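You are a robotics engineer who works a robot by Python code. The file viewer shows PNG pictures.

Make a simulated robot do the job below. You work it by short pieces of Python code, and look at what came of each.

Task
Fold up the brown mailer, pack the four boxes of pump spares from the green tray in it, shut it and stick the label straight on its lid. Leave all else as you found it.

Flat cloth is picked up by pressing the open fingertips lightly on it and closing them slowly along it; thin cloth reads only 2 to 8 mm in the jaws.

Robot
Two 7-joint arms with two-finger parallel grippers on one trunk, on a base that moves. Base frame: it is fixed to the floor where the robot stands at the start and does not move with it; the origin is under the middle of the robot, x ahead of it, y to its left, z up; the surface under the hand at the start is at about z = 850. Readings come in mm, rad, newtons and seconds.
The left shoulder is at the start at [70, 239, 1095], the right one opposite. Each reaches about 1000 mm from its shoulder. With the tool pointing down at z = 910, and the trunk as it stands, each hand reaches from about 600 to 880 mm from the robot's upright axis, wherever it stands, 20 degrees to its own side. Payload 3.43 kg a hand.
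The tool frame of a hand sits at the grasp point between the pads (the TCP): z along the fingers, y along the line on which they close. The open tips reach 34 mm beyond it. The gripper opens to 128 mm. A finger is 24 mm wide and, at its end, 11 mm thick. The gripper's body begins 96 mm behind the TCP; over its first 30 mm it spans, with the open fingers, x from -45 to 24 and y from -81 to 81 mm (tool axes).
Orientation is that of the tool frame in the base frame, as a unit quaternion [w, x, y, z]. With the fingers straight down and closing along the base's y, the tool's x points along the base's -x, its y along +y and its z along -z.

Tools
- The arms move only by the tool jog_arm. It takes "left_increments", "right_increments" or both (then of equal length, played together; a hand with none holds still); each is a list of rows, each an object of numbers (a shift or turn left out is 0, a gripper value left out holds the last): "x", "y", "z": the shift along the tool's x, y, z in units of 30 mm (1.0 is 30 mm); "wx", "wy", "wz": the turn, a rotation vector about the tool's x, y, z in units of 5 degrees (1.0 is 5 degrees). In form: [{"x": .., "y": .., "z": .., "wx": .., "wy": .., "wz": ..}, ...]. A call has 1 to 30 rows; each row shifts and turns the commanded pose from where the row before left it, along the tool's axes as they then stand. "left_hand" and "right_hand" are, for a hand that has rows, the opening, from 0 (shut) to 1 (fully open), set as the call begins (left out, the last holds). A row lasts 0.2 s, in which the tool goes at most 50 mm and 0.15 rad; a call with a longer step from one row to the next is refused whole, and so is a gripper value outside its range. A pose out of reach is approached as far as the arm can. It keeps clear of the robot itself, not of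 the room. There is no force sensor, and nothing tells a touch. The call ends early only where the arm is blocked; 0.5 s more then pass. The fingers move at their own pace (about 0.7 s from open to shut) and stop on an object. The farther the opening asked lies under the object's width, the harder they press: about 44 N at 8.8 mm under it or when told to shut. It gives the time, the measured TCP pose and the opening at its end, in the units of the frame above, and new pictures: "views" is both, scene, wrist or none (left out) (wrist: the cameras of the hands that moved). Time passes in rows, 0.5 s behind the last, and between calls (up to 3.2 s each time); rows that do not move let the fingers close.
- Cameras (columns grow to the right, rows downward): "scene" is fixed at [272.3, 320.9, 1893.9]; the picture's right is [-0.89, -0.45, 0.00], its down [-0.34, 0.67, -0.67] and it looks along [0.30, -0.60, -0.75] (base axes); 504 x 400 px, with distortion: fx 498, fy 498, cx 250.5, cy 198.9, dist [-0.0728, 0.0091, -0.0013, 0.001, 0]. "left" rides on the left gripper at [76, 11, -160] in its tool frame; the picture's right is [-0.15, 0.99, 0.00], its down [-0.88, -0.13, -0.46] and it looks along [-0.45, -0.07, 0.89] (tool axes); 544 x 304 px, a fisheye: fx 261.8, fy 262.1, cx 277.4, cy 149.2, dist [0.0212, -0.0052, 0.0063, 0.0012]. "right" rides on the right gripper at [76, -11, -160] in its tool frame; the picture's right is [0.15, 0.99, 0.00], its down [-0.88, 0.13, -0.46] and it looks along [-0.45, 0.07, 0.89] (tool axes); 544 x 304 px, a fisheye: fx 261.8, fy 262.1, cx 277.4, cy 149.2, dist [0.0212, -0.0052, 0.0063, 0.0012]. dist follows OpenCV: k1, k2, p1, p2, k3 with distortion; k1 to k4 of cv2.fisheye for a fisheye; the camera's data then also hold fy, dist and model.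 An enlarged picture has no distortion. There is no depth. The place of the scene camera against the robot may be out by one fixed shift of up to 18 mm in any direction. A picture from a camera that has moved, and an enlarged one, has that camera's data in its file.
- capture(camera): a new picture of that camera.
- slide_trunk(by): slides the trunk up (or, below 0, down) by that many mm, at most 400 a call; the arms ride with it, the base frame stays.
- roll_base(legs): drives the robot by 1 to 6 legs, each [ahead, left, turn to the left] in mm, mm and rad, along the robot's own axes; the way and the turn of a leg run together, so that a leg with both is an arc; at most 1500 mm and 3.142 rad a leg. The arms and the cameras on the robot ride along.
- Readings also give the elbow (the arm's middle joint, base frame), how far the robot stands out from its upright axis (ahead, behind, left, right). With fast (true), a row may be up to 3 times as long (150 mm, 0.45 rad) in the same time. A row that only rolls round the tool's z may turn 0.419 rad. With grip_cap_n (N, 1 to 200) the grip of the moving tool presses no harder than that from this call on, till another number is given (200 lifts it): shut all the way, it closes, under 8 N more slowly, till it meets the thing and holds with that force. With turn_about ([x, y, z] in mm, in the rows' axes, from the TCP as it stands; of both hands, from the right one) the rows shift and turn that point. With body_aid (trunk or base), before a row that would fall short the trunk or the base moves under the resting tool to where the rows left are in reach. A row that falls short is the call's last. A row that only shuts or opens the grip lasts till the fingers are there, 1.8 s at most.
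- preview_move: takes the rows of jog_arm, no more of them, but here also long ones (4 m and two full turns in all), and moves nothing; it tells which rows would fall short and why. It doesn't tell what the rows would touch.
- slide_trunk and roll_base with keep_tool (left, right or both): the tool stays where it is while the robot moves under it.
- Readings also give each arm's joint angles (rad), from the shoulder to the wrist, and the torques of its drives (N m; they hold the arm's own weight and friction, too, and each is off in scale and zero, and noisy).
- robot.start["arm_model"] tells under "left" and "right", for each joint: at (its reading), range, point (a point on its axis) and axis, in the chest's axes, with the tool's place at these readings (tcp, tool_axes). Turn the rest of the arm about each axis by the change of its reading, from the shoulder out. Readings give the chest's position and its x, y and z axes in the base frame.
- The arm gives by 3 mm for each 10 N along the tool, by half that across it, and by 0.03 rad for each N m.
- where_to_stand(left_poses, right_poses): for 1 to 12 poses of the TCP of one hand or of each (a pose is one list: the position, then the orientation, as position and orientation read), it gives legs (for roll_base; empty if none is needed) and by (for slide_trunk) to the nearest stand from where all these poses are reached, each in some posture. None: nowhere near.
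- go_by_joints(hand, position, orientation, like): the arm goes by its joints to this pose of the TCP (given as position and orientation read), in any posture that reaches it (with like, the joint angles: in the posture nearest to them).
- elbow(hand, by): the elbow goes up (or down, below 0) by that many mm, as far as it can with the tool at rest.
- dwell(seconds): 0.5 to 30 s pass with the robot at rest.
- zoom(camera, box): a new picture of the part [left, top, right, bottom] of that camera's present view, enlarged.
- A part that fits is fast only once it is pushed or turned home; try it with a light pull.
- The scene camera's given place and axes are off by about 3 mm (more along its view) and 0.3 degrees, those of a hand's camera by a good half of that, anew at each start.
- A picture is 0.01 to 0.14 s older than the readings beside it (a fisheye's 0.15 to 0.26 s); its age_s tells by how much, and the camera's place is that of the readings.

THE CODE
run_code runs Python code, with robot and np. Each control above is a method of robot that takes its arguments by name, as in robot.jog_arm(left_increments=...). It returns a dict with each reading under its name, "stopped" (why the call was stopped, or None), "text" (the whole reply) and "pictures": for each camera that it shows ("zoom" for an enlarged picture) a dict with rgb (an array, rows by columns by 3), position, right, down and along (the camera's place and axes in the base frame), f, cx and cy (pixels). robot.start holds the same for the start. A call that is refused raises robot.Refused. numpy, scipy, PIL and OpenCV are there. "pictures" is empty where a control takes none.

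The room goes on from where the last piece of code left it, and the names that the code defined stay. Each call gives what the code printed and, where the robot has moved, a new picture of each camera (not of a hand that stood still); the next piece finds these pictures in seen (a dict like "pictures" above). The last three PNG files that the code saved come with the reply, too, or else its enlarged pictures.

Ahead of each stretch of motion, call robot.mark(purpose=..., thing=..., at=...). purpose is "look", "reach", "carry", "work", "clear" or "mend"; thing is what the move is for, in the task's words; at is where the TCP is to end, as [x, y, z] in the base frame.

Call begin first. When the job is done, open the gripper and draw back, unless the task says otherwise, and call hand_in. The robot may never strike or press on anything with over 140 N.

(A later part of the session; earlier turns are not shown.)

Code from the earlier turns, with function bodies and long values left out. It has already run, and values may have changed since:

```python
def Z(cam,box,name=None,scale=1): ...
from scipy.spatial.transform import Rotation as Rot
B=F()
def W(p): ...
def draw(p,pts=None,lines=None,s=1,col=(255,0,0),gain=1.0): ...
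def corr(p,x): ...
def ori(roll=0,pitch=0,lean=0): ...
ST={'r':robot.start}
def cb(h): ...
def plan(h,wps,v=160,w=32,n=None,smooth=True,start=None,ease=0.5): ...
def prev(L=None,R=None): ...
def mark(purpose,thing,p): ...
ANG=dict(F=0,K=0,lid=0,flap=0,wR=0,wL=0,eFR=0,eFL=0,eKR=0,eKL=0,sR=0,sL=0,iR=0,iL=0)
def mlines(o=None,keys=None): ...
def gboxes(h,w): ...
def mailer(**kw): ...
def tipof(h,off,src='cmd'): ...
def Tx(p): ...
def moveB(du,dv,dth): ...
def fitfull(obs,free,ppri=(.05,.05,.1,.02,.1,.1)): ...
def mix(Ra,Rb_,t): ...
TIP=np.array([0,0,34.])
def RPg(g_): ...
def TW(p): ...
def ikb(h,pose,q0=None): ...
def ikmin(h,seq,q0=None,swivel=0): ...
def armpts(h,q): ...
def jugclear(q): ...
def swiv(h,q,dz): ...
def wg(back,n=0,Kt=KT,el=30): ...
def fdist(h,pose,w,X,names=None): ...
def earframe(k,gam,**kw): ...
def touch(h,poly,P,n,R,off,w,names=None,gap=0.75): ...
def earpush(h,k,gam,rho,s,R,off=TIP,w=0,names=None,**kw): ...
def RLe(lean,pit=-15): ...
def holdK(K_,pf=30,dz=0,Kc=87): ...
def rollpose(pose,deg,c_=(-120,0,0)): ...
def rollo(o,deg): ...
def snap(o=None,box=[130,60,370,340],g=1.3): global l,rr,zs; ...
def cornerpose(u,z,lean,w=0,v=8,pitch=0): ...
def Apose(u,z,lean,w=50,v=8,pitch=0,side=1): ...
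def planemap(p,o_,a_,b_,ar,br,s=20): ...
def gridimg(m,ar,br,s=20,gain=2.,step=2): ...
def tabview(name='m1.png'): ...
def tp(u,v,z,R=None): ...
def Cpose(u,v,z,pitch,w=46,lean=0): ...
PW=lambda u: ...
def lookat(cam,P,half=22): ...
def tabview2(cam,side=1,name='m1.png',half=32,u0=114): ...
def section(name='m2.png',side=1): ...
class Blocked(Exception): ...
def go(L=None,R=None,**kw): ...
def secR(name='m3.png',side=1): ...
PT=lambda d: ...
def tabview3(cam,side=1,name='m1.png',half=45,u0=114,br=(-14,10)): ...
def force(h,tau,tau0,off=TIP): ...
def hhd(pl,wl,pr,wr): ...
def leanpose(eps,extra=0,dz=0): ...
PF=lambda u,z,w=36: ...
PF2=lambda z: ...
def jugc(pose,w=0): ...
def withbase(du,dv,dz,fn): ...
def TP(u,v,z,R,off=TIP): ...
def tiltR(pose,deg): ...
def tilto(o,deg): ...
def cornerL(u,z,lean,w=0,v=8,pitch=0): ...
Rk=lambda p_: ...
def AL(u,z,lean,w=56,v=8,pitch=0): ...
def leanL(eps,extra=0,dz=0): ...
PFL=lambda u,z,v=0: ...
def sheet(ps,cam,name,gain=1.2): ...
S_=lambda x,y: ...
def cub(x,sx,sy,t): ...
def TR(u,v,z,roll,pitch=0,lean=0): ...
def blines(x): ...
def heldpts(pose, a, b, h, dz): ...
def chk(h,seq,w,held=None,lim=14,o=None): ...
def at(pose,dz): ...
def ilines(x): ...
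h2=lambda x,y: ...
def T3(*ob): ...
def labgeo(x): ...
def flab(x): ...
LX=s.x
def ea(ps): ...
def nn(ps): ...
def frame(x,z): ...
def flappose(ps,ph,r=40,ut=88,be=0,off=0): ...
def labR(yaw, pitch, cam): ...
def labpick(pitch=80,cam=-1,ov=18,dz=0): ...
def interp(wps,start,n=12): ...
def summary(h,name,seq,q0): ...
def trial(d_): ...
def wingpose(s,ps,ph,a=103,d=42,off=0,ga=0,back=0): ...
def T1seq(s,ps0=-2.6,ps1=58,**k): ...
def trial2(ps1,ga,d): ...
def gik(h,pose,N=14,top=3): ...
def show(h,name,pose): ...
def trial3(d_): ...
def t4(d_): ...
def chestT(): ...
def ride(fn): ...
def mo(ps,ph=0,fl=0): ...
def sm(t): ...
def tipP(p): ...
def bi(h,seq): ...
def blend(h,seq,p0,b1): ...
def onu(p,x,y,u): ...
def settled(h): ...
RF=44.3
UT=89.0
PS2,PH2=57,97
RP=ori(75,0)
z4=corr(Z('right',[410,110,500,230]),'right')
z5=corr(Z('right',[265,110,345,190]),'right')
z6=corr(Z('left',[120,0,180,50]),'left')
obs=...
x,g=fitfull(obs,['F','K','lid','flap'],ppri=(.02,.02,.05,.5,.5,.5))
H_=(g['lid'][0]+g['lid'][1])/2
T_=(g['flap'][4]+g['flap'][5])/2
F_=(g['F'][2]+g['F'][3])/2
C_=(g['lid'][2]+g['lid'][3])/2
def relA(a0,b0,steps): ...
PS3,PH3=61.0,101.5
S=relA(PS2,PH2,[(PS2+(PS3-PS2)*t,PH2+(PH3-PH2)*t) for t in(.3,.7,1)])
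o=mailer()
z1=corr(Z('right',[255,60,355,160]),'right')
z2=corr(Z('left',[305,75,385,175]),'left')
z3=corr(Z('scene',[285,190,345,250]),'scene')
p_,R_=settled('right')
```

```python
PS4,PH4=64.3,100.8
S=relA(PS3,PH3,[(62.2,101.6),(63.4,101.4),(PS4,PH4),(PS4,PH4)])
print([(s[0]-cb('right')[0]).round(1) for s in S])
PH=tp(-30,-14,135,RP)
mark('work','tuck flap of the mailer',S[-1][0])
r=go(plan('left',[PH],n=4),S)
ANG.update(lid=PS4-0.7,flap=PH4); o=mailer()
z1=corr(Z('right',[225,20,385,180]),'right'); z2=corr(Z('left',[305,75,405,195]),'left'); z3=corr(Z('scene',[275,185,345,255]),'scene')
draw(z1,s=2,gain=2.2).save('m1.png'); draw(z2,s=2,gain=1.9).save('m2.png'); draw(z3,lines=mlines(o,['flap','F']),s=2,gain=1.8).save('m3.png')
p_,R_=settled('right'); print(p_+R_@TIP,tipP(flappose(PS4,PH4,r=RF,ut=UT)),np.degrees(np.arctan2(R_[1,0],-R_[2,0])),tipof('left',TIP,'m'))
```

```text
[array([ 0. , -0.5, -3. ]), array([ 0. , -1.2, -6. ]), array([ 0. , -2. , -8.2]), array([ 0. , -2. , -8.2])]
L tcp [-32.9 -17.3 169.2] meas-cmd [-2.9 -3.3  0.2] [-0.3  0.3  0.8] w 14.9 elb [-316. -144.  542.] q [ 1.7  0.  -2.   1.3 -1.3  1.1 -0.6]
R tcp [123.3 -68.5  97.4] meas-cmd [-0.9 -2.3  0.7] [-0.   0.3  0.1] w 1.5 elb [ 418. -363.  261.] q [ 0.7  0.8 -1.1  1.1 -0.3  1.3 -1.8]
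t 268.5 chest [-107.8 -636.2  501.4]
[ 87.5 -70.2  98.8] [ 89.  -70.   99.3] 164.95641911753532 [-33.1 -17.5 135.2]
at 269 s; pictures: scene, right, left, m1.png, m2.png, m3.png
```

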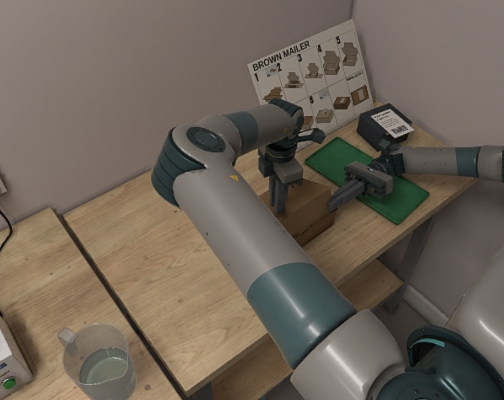

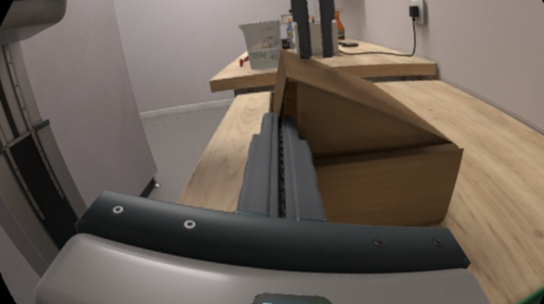

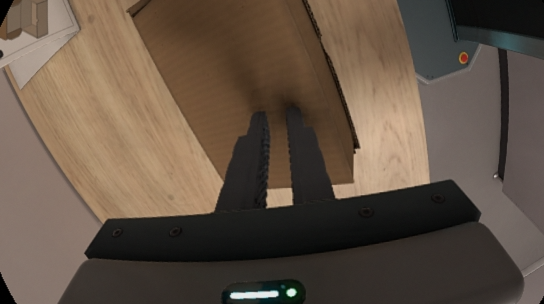

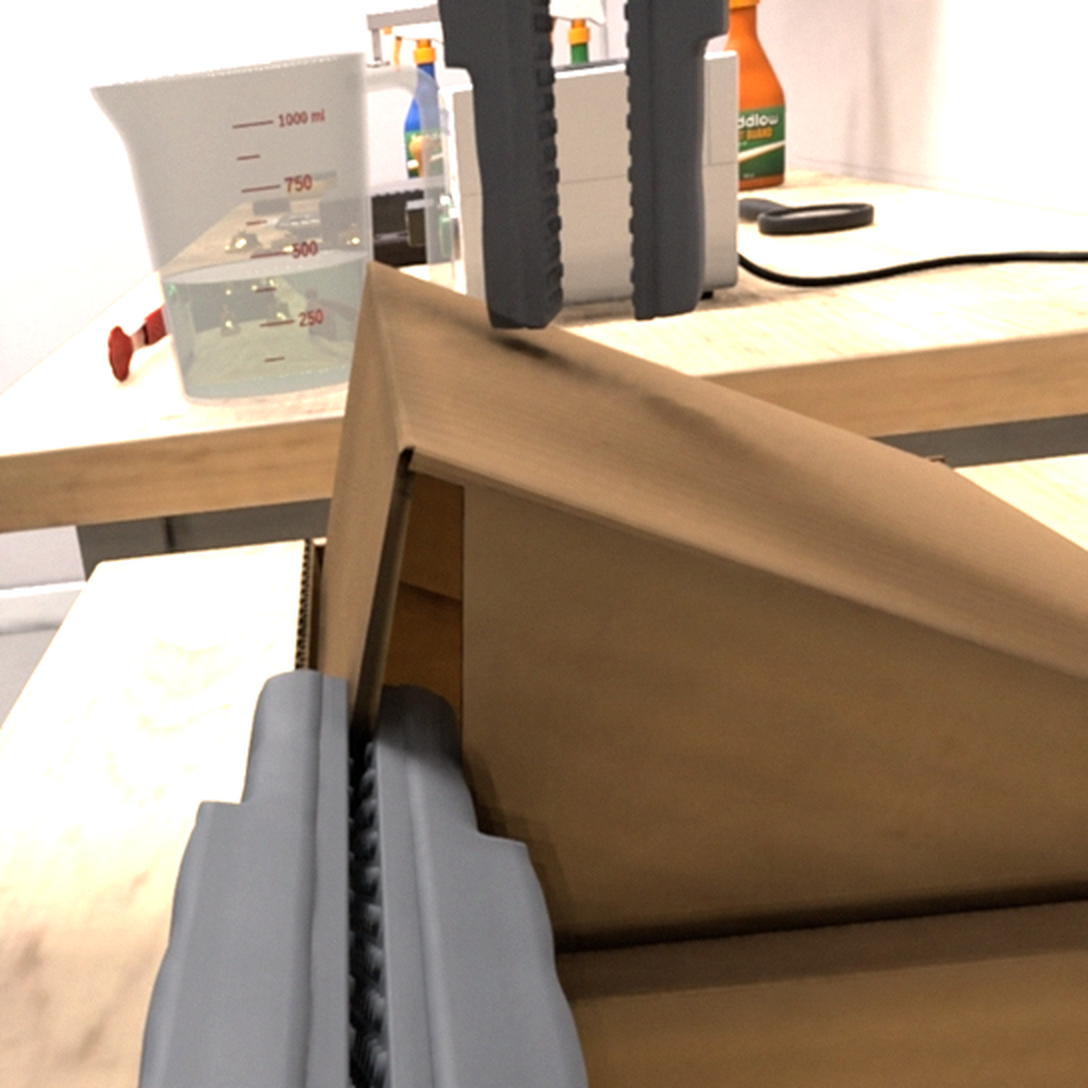

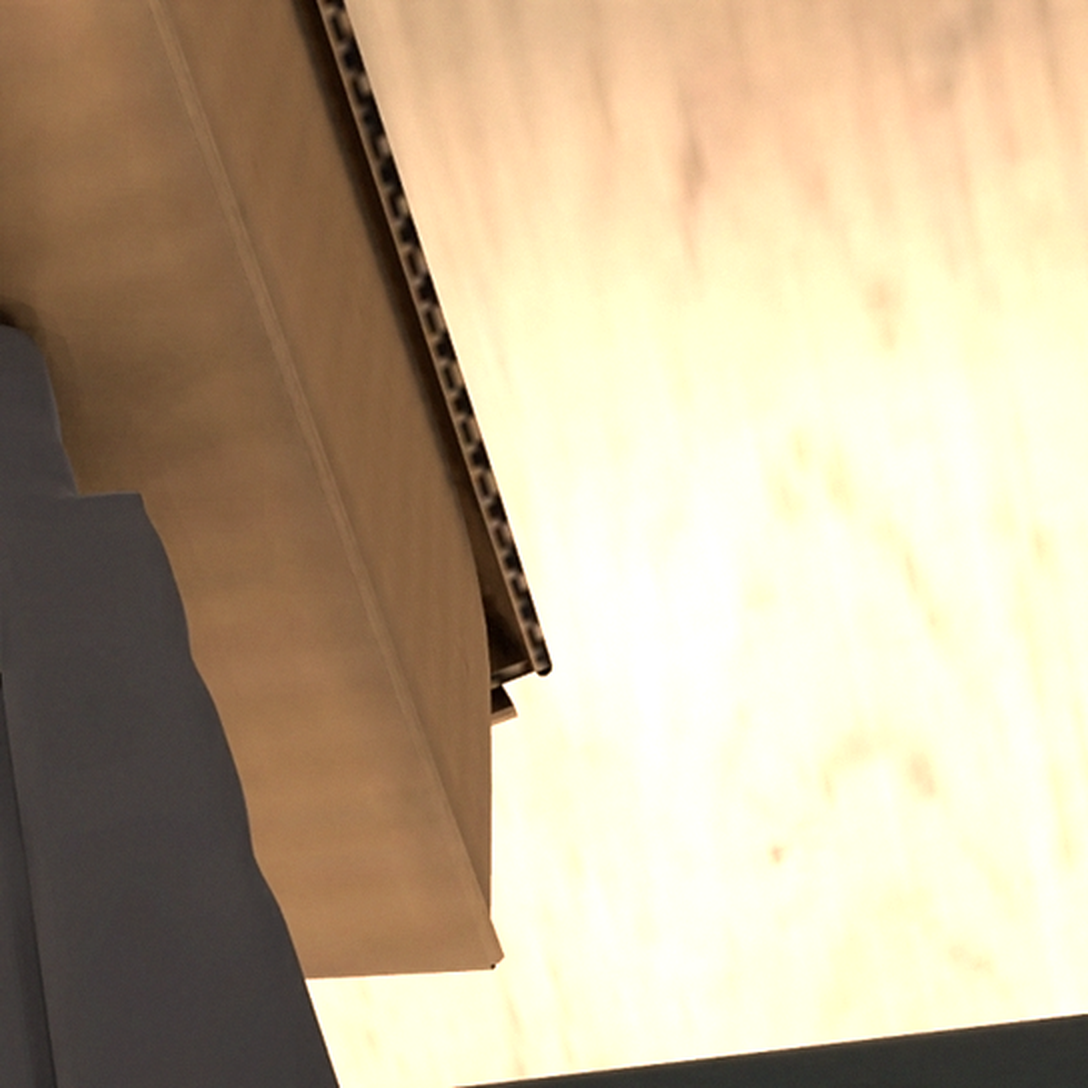

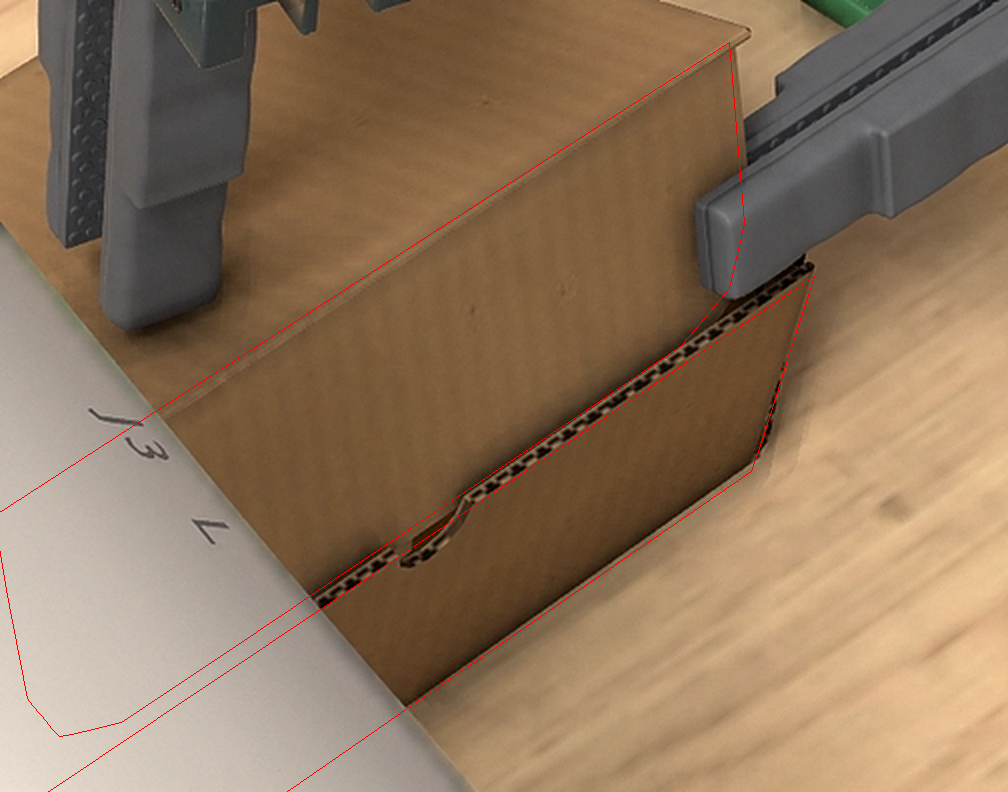

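```python
p,R=cb('right'); out=-nn(165.0)*2.2
S=[(p+out,R),(p+out,R),(p+out+[9,0,0.5],R),(p+out+[24,0,1.5],R),(p+out+[42,0,4],R),(p+out+[52,0,6],R)]
print(out)
pl,Rl=cb('left'); SL=[(pl+[0,0,-dz],Rl) for dz in(3,4,4.5,5,8,13)]
mark('clear','tuck flap of the mailer',S[-1][0])
r=go(SL,S,rw=5.5)
z1=corr(Z('right',[215,20,415,220]),'right'); z2=corr(Z('left',[305,75,405,195]),'left'); z3=corr(Z('scene',[265,180,345,260]),'scene')
draw(z1,s=2,gain=2.).save('m1.png'); draw(z2,s=2,gain=1.9).save('m2.png'); draw(z3,lines=mlines(o,['F']),s=2,gain=1.8).save('m3.png')
```

```text
[-0.  -2.1  0.6]
L tcp [-30.7 -20.6 157.8] meas-cmd [-0.7 -6.6  1.8] [-0.7  0.3  0.5] w 15.0 elb [-316. -145.  537.] q [ 1.7 -0.  -2.1  1.3 -1.3  1.1 -0.6]
R tcp [176.1 -70.9 105.1] meas-cmd [-0.1 -2.7  1.8] [ 0.7 -0.3  0.2] w 5.3 elb [ 434. -366.  277.] q [ 0.7  0.8 -1.1  1.1 -0.3  1.4 -1.8]
t 270.3 chest [-107.2 -637.6  499.2]
at 270 s; pictures: scene, right, left, m1.png, m2.png, m3.png
```

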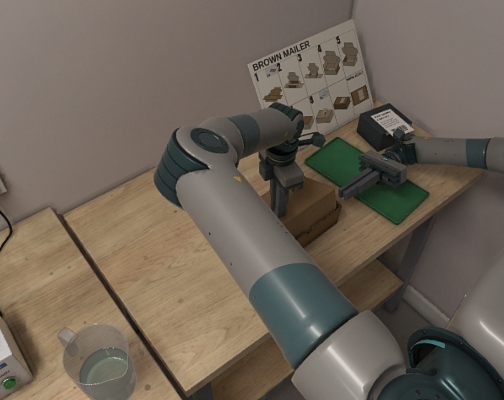

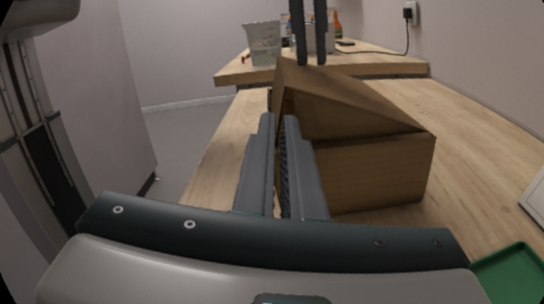

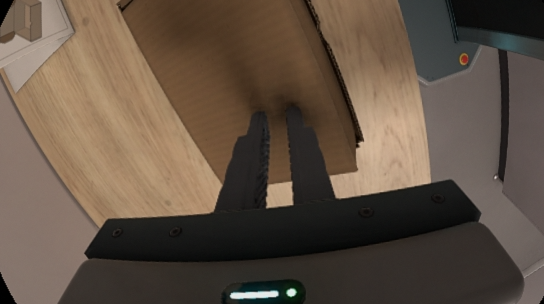

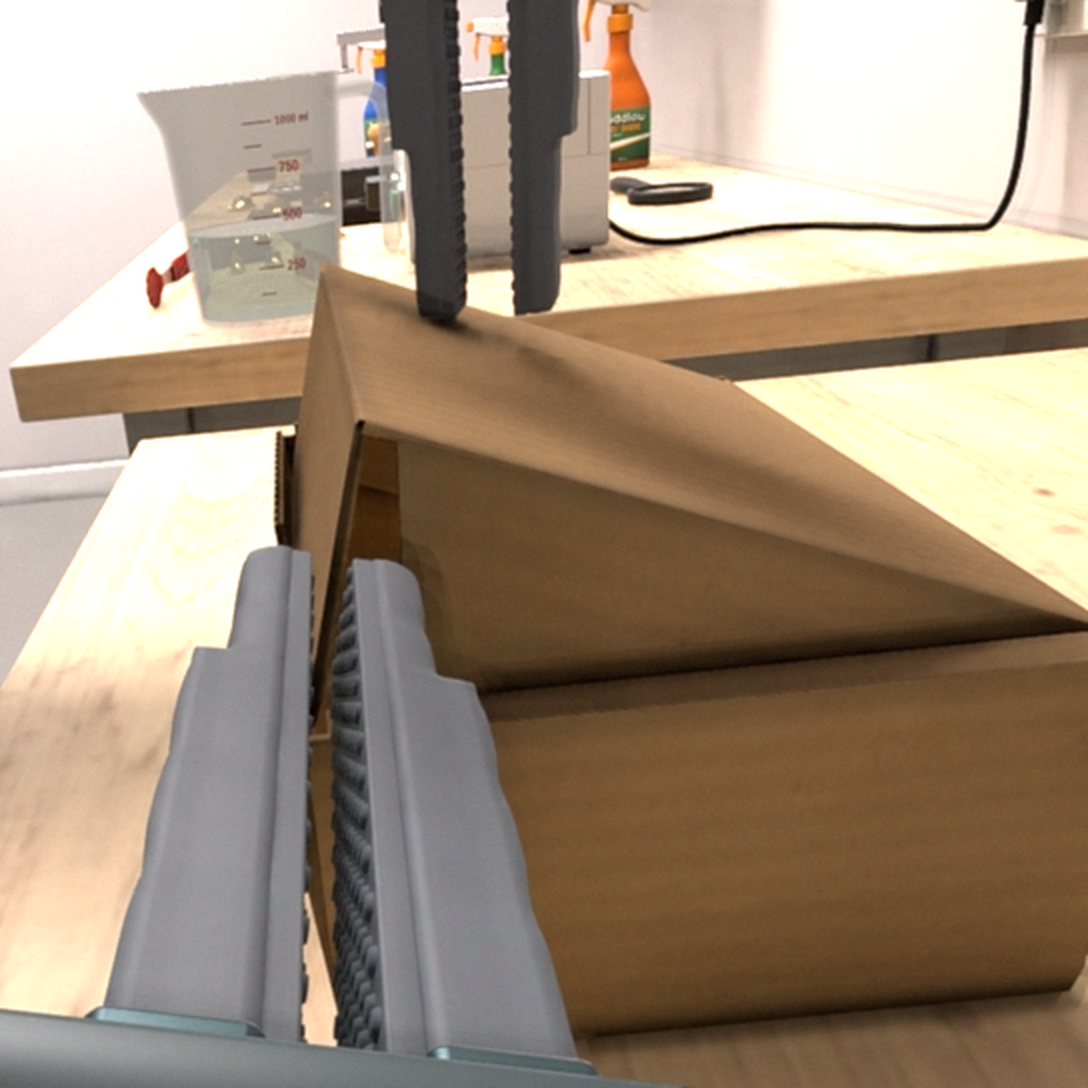

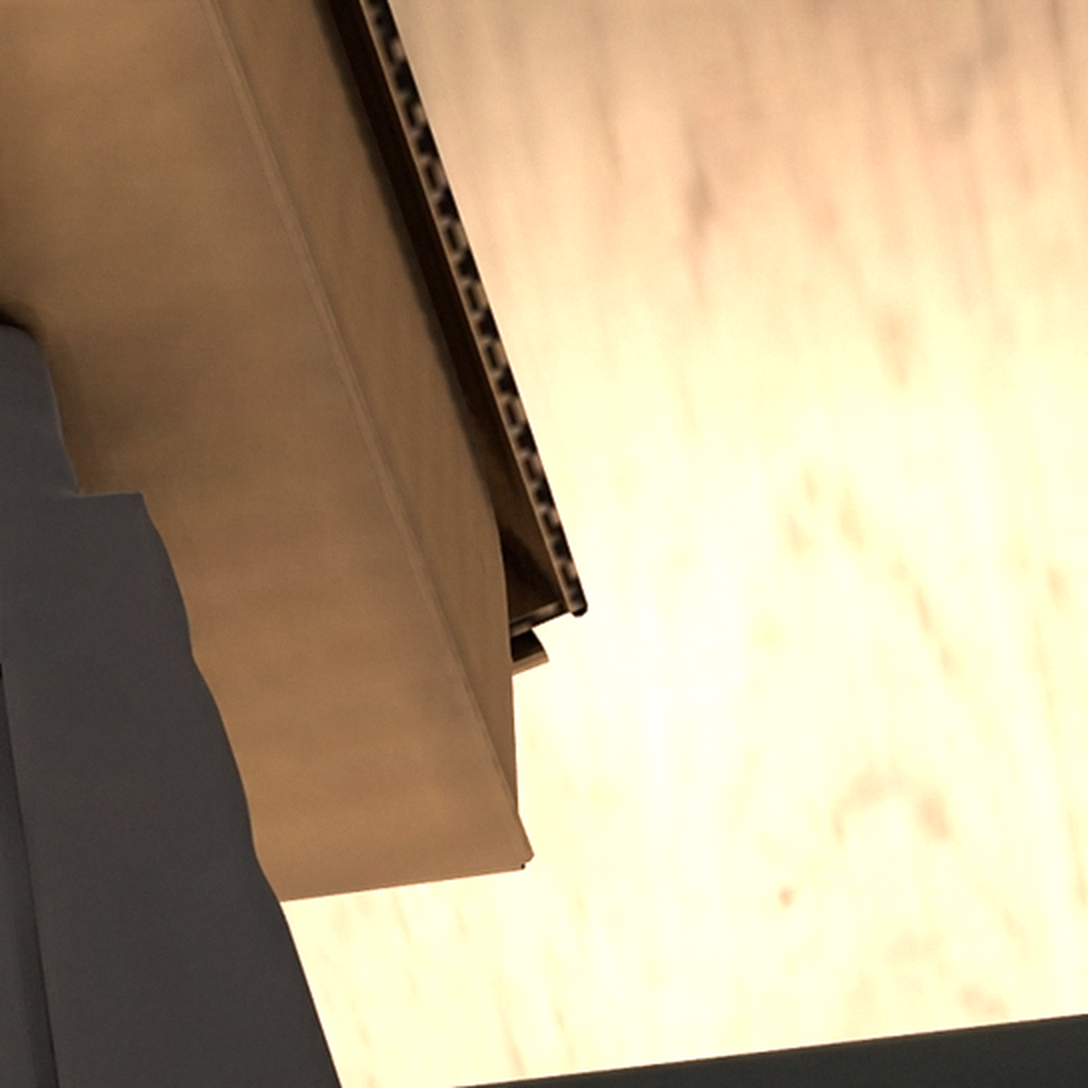

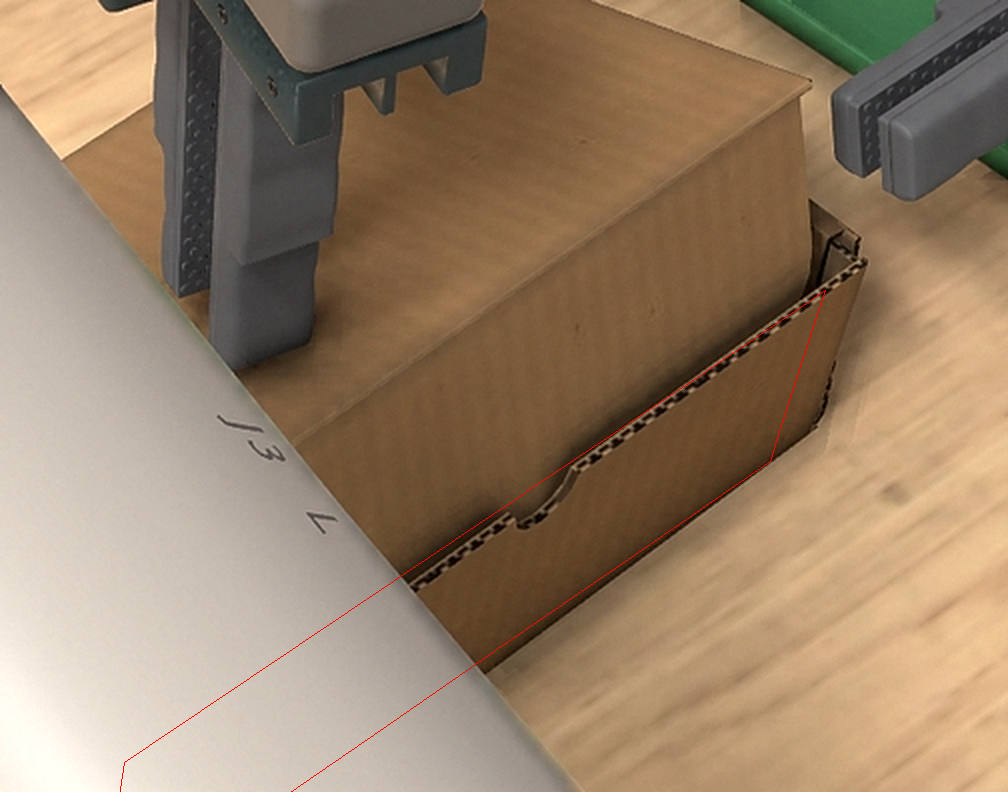

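```python
ANG.update(lid=67,flap=100)
z4=corr(Z('left',[105,0,165,50]),'left'); z5=corr(Z('right',[385,110,475,220]),'right')
obs=[(z2,'F',3,h2(578,607)),(z2,'F',(2,3),h2(378,5)),(z2,'lid',3,h2(523,858)),(z2,'sL',1,h2(546,657)),(z3,'F',2,h2(862,263)),(z3,'F',(2,3),h2(415,586)),(z3,'F',(0,1),h2(490,665)),(z3,'F',(0,1),h2(812,426)),(z3,'lid',2,h2(809,86)),(z1,'lid',2,h2(361,425)),(z1,'F',3,h2(279,434))]
x,g=fitfull(obs,['F','K','lid'],ppri=(.02,.02,.05,2,2,2))
moveB(x[-6],x[-5],x[-4]); ANG.update(F=x[0],K=x[1],lid=x[2]); o=mailer()
draw(z4,lines=mlines(o,['K','sR','lid']),s=2,gain=1.8).save('m1.png'); draw(z5,lines=mlines(o,['K','sR','lid']),s=2,gain=1.8).save('m2.png')
print(tipof('left',TIP,'m'),tipof('left',TIP))
PRE=labpick(81,1,ov=-22); print(tipP(PRE))
ToL=plan('right',[tp(215,-100,125,mix(cb('right')[1],PRE[1],.3)),tp(340,-95,118,mix(cb('right')[1],PRE[1],.65)),labpick(81,1,ov=-62,dz=10),PRE],v=190,w=40)
print(len(ToL)); 
for s in ToL[::2]:
    X=np.array([[x_,y_,z_] for x_ in(-45,102) for y_ in(-66,66) for z_ in(-96,-165) if not(x_>50 and abs(y_)>50)]+[[24,y_,-96] for y_ in(-66,66)]+[[102,y_,z_] for y_ in(-33,11) for z_ in(-145,-195)])@s[1].T+s[0]
    print(tipP(s).round(),'min z %.0f'%X[:,2].min(),'max u(table) %.0f'%(X[:,0].max()+Tx(B.o)[0]))
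prev(None,ToL+[labpick(81,1)])
```

```text
{'F': 84.5, 'K': 90.4, 'lid': 67.9, 'du': 12.1, 'dv': -1.7, 'yaw': 1.6, 'tilt': -0.2, 'roll': 0.2, 'dz': -0.1} res [ 0.8  1.7  0.2  0.7  1.3  0.4 -0.   1.3 -0.9 -0.2  0.5  0.1  0.5 -1.2  0.   1.8  0.7  1.7]
box in table frame [135.2   9.    0. ] 2.1
[-43.5 -18.2 123.8] [-42.4 -11.2 122. ]
[466.8 -32.6  73.3]
18
[136. -75. 107.] min z 38 max u(table) 506
[171. -92. 118.] min z 22 max u(table) 551
[ 210. -100.  125.] min z 9 max u(table) 588
[252. -99. 125.] min z 0 max u(table) 616
[298. -97. 122.] min z -0 max u(table) 638
[344. -95. 117.] min z 7 max u(table) 649
[394. -89. 108.] min z 19 max u(table) 659
[440. -80.  94.] min z 31 max u(table) 664
[465. -51.  77.] min z 32 max u(table) 666
preview: every row is in reach
at 270 s; pictures: scene, m1.png, m2.png
```

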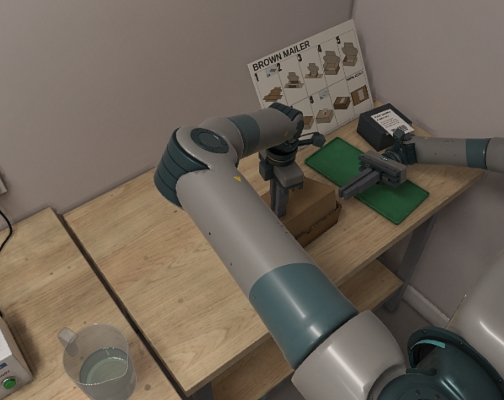

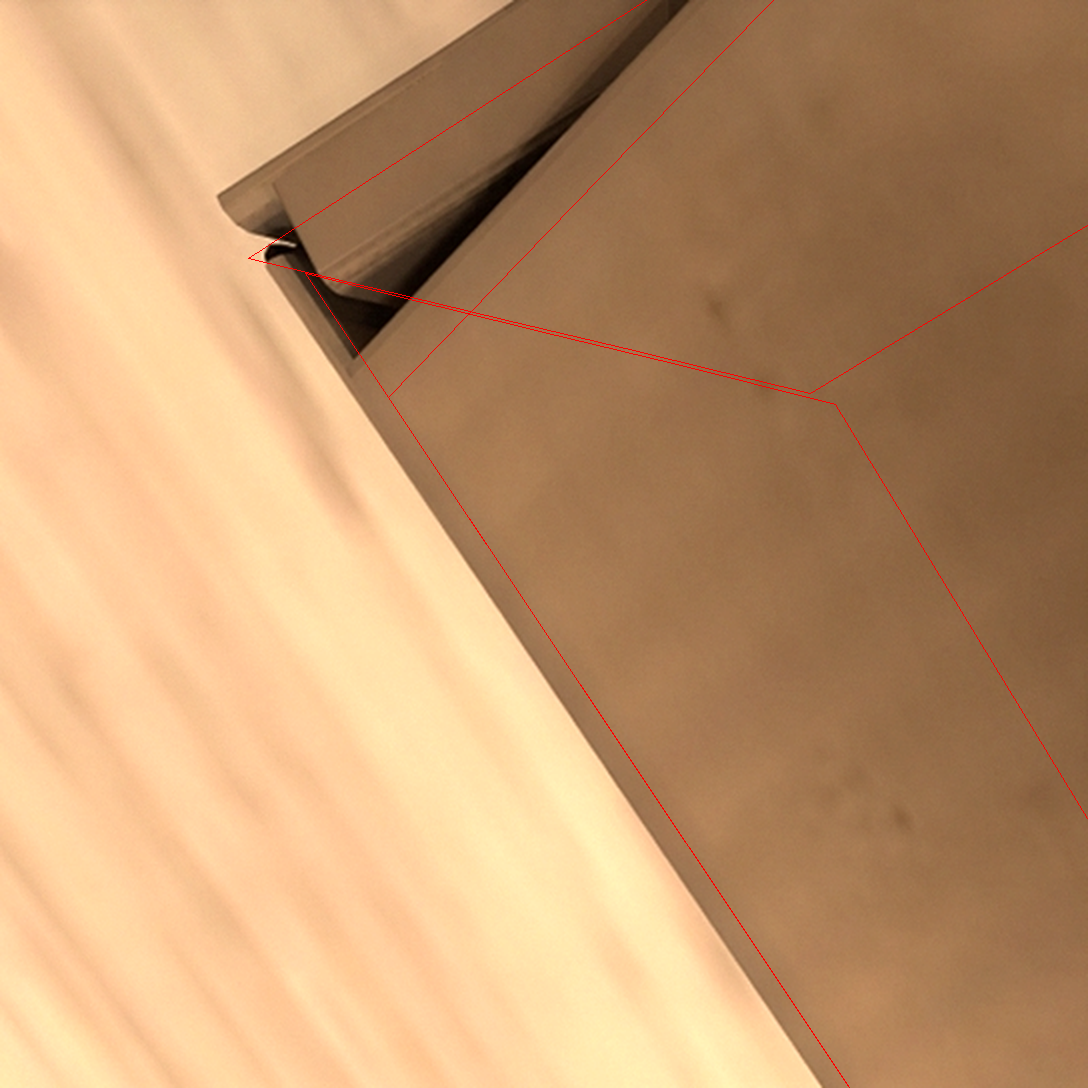

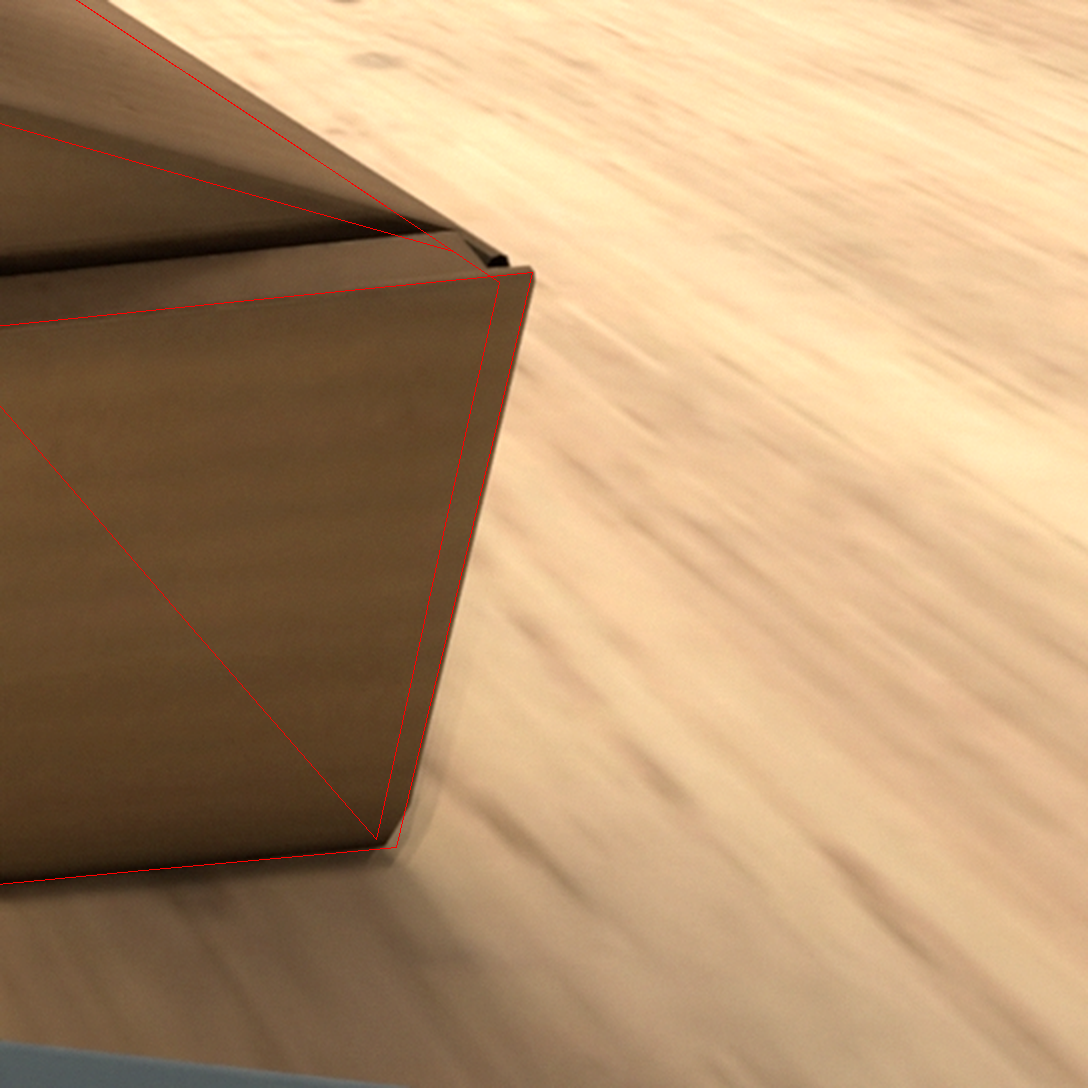

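```python
def yo(yaw,pitch,roll): return Rot.from_euler('z',yaw,degrees=True).as_matrix()@ori(roll,pitch)
for ro in(165,195): print(ro,np.degrees(Rot.from_matrix(cb('right')[1]@yo(88,90,ro).T).magnitude()))
def lowz(s,w=20):
    return min((np.array([[x_,y_,z_] for x_ in(b[0][0],b[1][0]) for y_ in(b[0][1],b[1][1]) for z_ in(b[0][2],b[1][2])])@s[1].T+s[0])[:,2].min() for n,b in gboxes('right',w).items())
ToL=plan('right',[tp(215,-95,118,yo(62,82,150)),tp(340,-95,112,yo(27,77,118)),labpick(80,1,ov=-62,dz=9),PRE],v=190,w=40)
print(len(ToL),[round(lowz(s)) for s in ToL])
o_=ikmin('right',ToL+[labpick(81,1)]); print(np.array([a for a,b in o_])[::3].round(2)); print([armpts('right',a)[1].round() for a,b in o_][::4])
PLACE=tp(0,-38,96,labR(0,81,1))
prev(None,ToL[::2]+[labpick(81,1),labpick(81,1,dz=50),tp(250,-60,140,labR(-5,81,1)),tp(60,-40,130,labR(0,81,1)),PLACE,tp(0,-90,100,labR(0,81,1))])
```

```text
165 0.4212569697127833
195 29.902736326129574
20 [45, 51, 57, 62, 64, 60, 58, 57, 58, 59, 62, 62, 58, 53, 48, 44, 41, 40, 33, 28]
[[ 0.7  0.9 -1.1  1.1 -0.3  1.4 -1.8]
 [ 0.5  1.2 -1.1  1.5 -0.1  0.9 -1.7]
 [ 0.3  1.3 -1.   1.6  0.3  0.7 -1.7]
 [ 0.1  1.4 -0.9  1.7  0.7  0.6 -1.8]
 [-0.1  1.4 -0.7  1.8  1.3  0.6 -2.1]
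 [-0.2  1.3 -0.7  1.8  1.7  0.7 -2.2]
 [-0.1  1.2 -0.6  1.7  2.1  0.7 -2.4]]
[array([ 571., -364.,  279.]), array([ 651., -472.,  349.]), array([ 670., -520.,  383.]), array([ 676., -545.,  399.]), array([ 663., -557.,  355.]), array([ 628., -517.,  284.])]
preview: every row is in reach
at 270 s; pictures: scene
```

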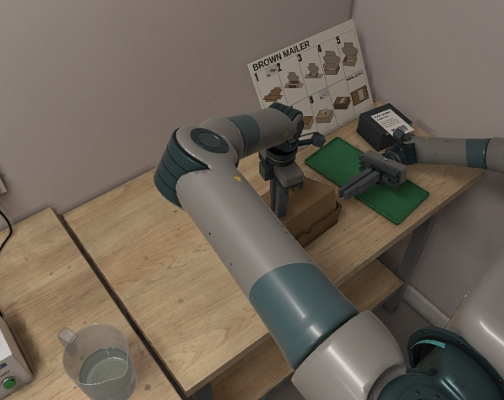

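```python
zw=corr(Z('scene',[384,230,504,350]),'scene'); 
ls=[[TW([u_,v_,-W([0,0,0])[2]]) for v_ in(-700,-400,-100,200)] for u_ in(740,770,800)]
draw(zw,lines=ls,s=2,gain=2).save('m1.png')
zw2=corr(Z('scene',[400,90,504,200]),'scene'); draw(zw2,lines=[[TW([u_,v_,0]) for v_ in(-200,0,200,350)] for u_ in(740,770)],s=2,gain=1.6).save('m2.png')
print(W([0,0,0]),ST['r']['stands out'],armpts('right',np.array(ST['r']['right_joint angles'])),Tx(np.array([*ST['r']['robot x, y, heading'][:2],0])))
```

```text
[ 559.4 -447.7  850.2] [694.0, 299.0, 307.0, 623.0] [[ 258.5 -560.5  499.6]
 [ 559.3 -350.6  276. ]
 [ 534.9  -57.2  109.8]] [  19.4 -632.5 -850.2]
at 270 s; pictures: m1.png, m2.png
```

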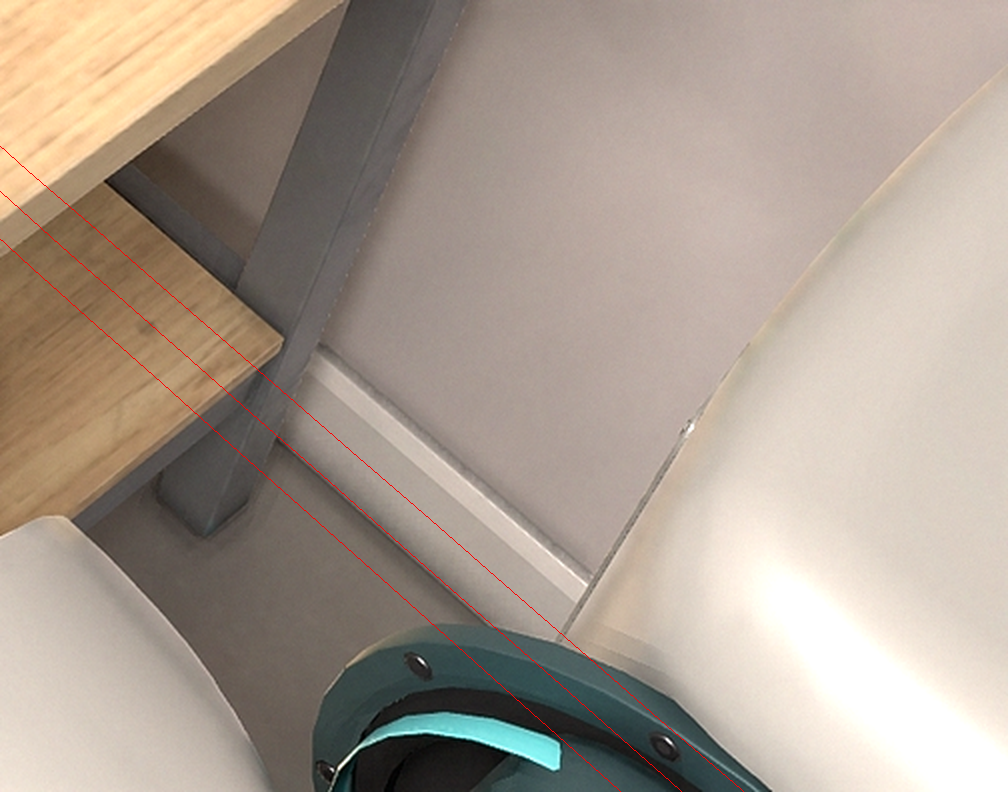

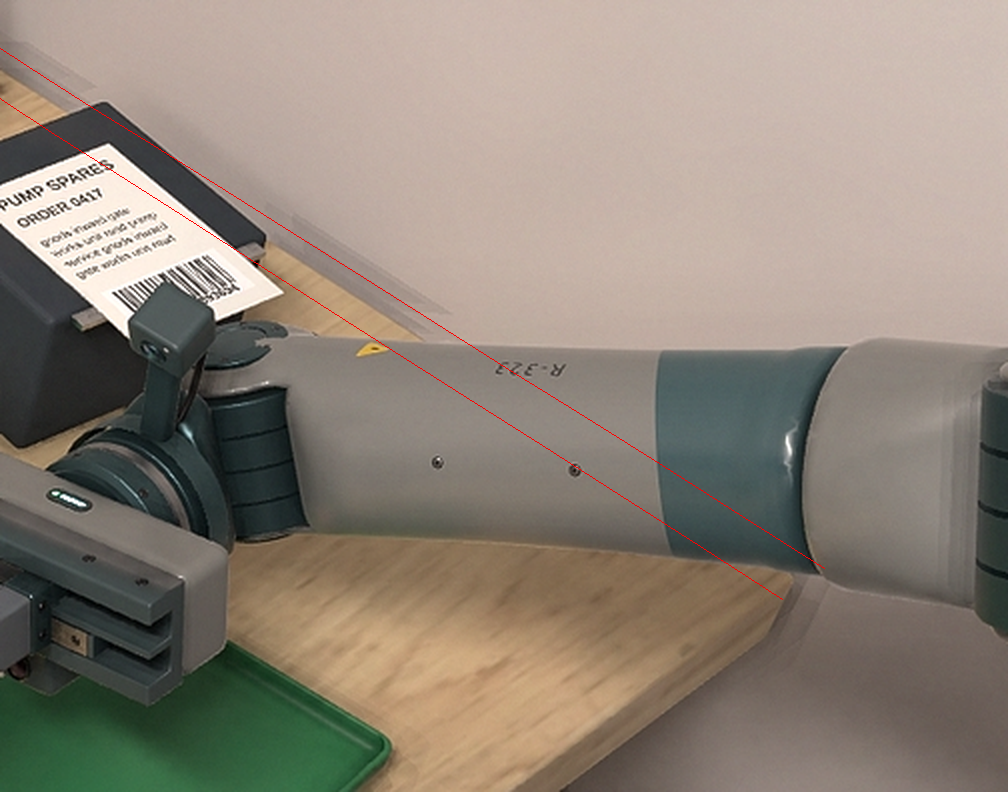

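```python
pl,Rl=cb('left'); PD=(pl+[1,-7,73.5-122.0],Rl)
SL=plan('left',[(PD[0]+[0,0,5],Rl)],n=8)+[(PD[0]+[0,0,2],Rl),PD]
tauL0=np.array(ST['r']['left_joint torques'])
mark('work','lid of the mailer',PD[0])
r=go(SL,ToL,rw=22)
print(tipof('left',TIP,'m'),force('left',r['left_joint torques'],tauL0),r['stands out'])
ANG.update(lid=90.5,flap=90); o=mailer()
snap(o,box=[190,130,380,320])
```

```text
L tcp [-43.6 -23.3 110.7] meas-cmd [-2.2 -5.1  3.2] [-0.2  0.3  0.5] w 14.4 elb [-323. -131.  508.] q [ 1.6 -0.  -2.1  1.3 -1.4  1.1 -0.5]
R tcp [461.6 -67.4  82.5] meas-cmd [ 1.5 -1.9  3.9] [ 0.5 -0.2  0. ] w 22.0 elb [ 487. -566.  312.] q [-0.   1.2 -0.6  1.7  2.   0.7 -2.4]
t 274.8 chest [-136.5 -633.3  501.7]
[-43.7 -23.4  76.7] (array([ 2.4, -1.2, -1.6]), array([-0.4,  0.4,  0.6, -0.2,  0. ,  0.3, -0. ])) [687.0, 299.0, 306.0, 706.0]
at 275 s; pictures: scene, right, left, m1.png, m2.png, m3.png
```

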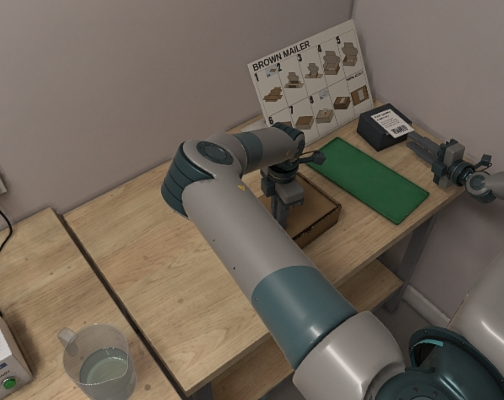

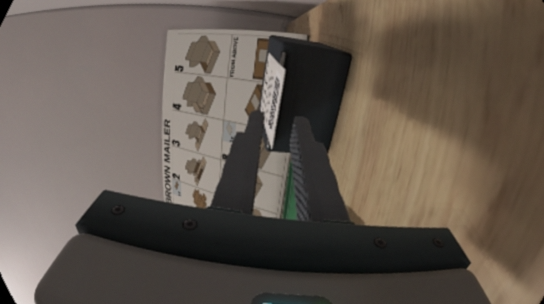

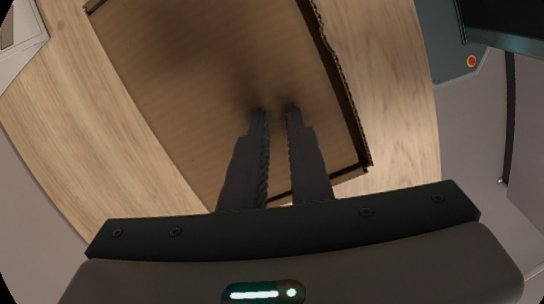

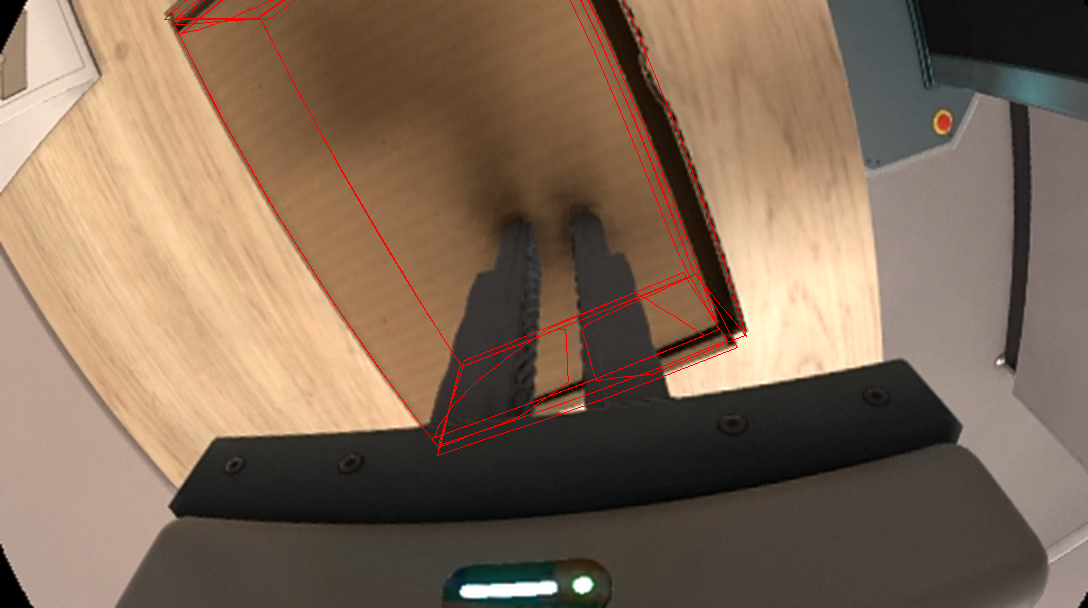

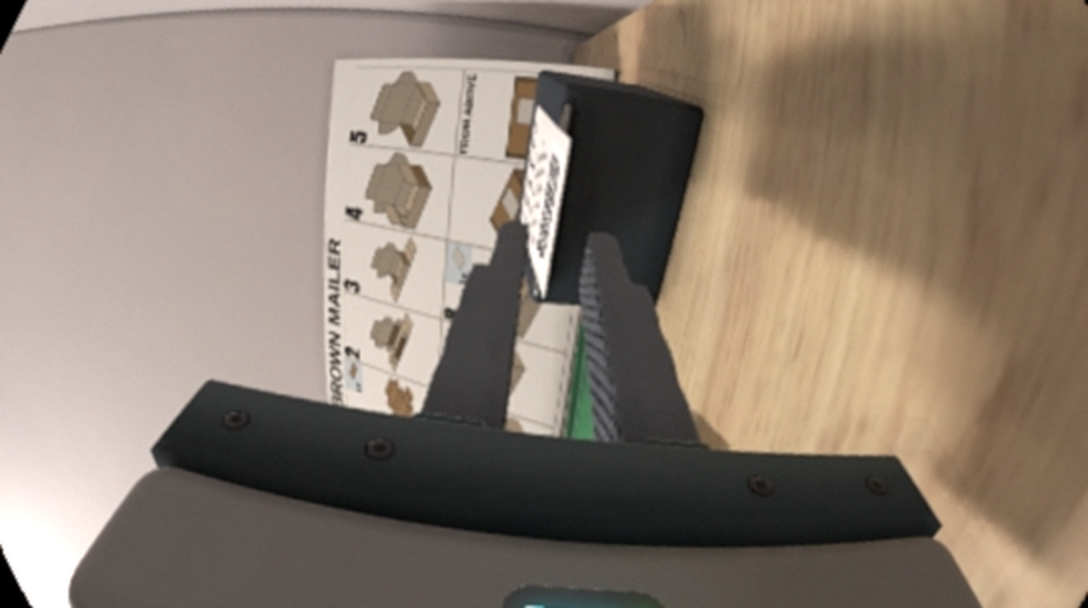

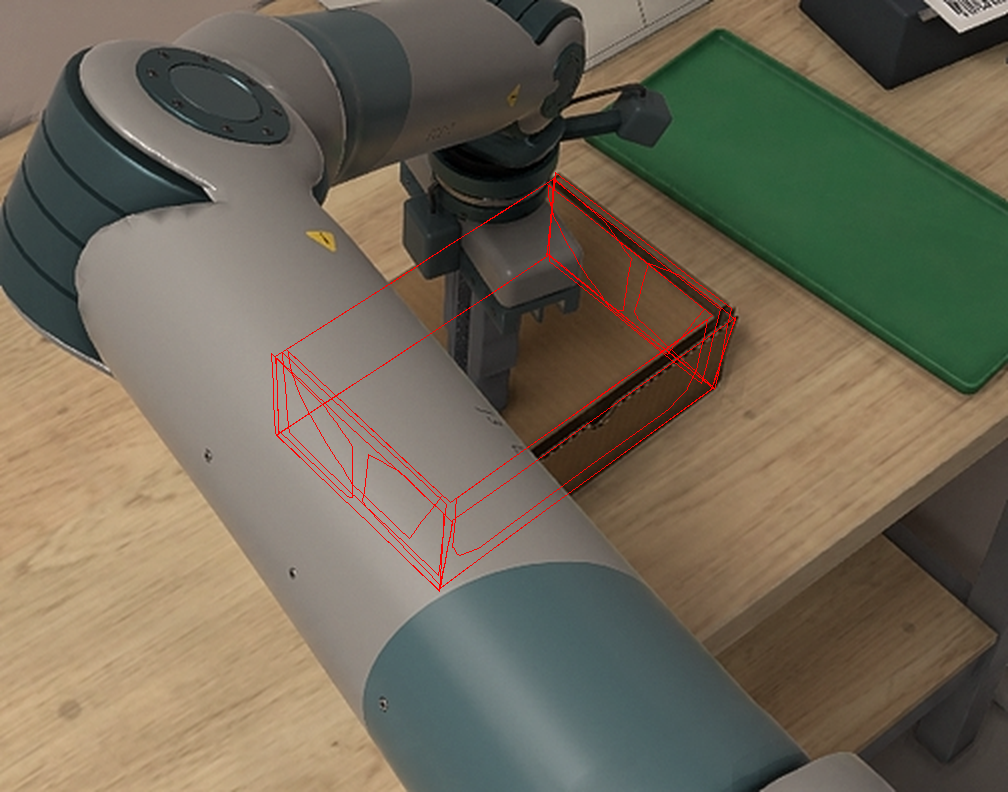

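```python
g=labgeo(LX); ll=[[TW(g[k]) for k in('nearL','nearR','farR','farL','nearL')],[TW(g[k]) for k in('dNL','dNR','dFR','dFL','dNL')],[TW(g[k]) for k in('dNLb','dNRb')]]
z1=corr(Z('right',[230,30,360,160]),'right'); z3=corr(Z('scene',[355,95,435,175]),'scene'); zc=Z('scene',[300,70,380,140])
draw(z1,lines=ll,s=2,gain=1.5).save('m1.png'); draw(z3,lines=ll,s=2,gain=1.4).save('m2.png'); draw(zc,s=2,gain=1.4).save('m3.png')
p_,R_=settled('right'); print(Tx(W(p_+R_@TIP)),Tx(W(tipof('right',TIP,'m'))),Tx(W(tipP(PRE))))
```

```text
[603.3  -7.1  78.3] [604.4  -8.2  77.5] [602.9  -6.4  73.3]
at 275 s; pictures: m1.png, m2.png, m3.png
```

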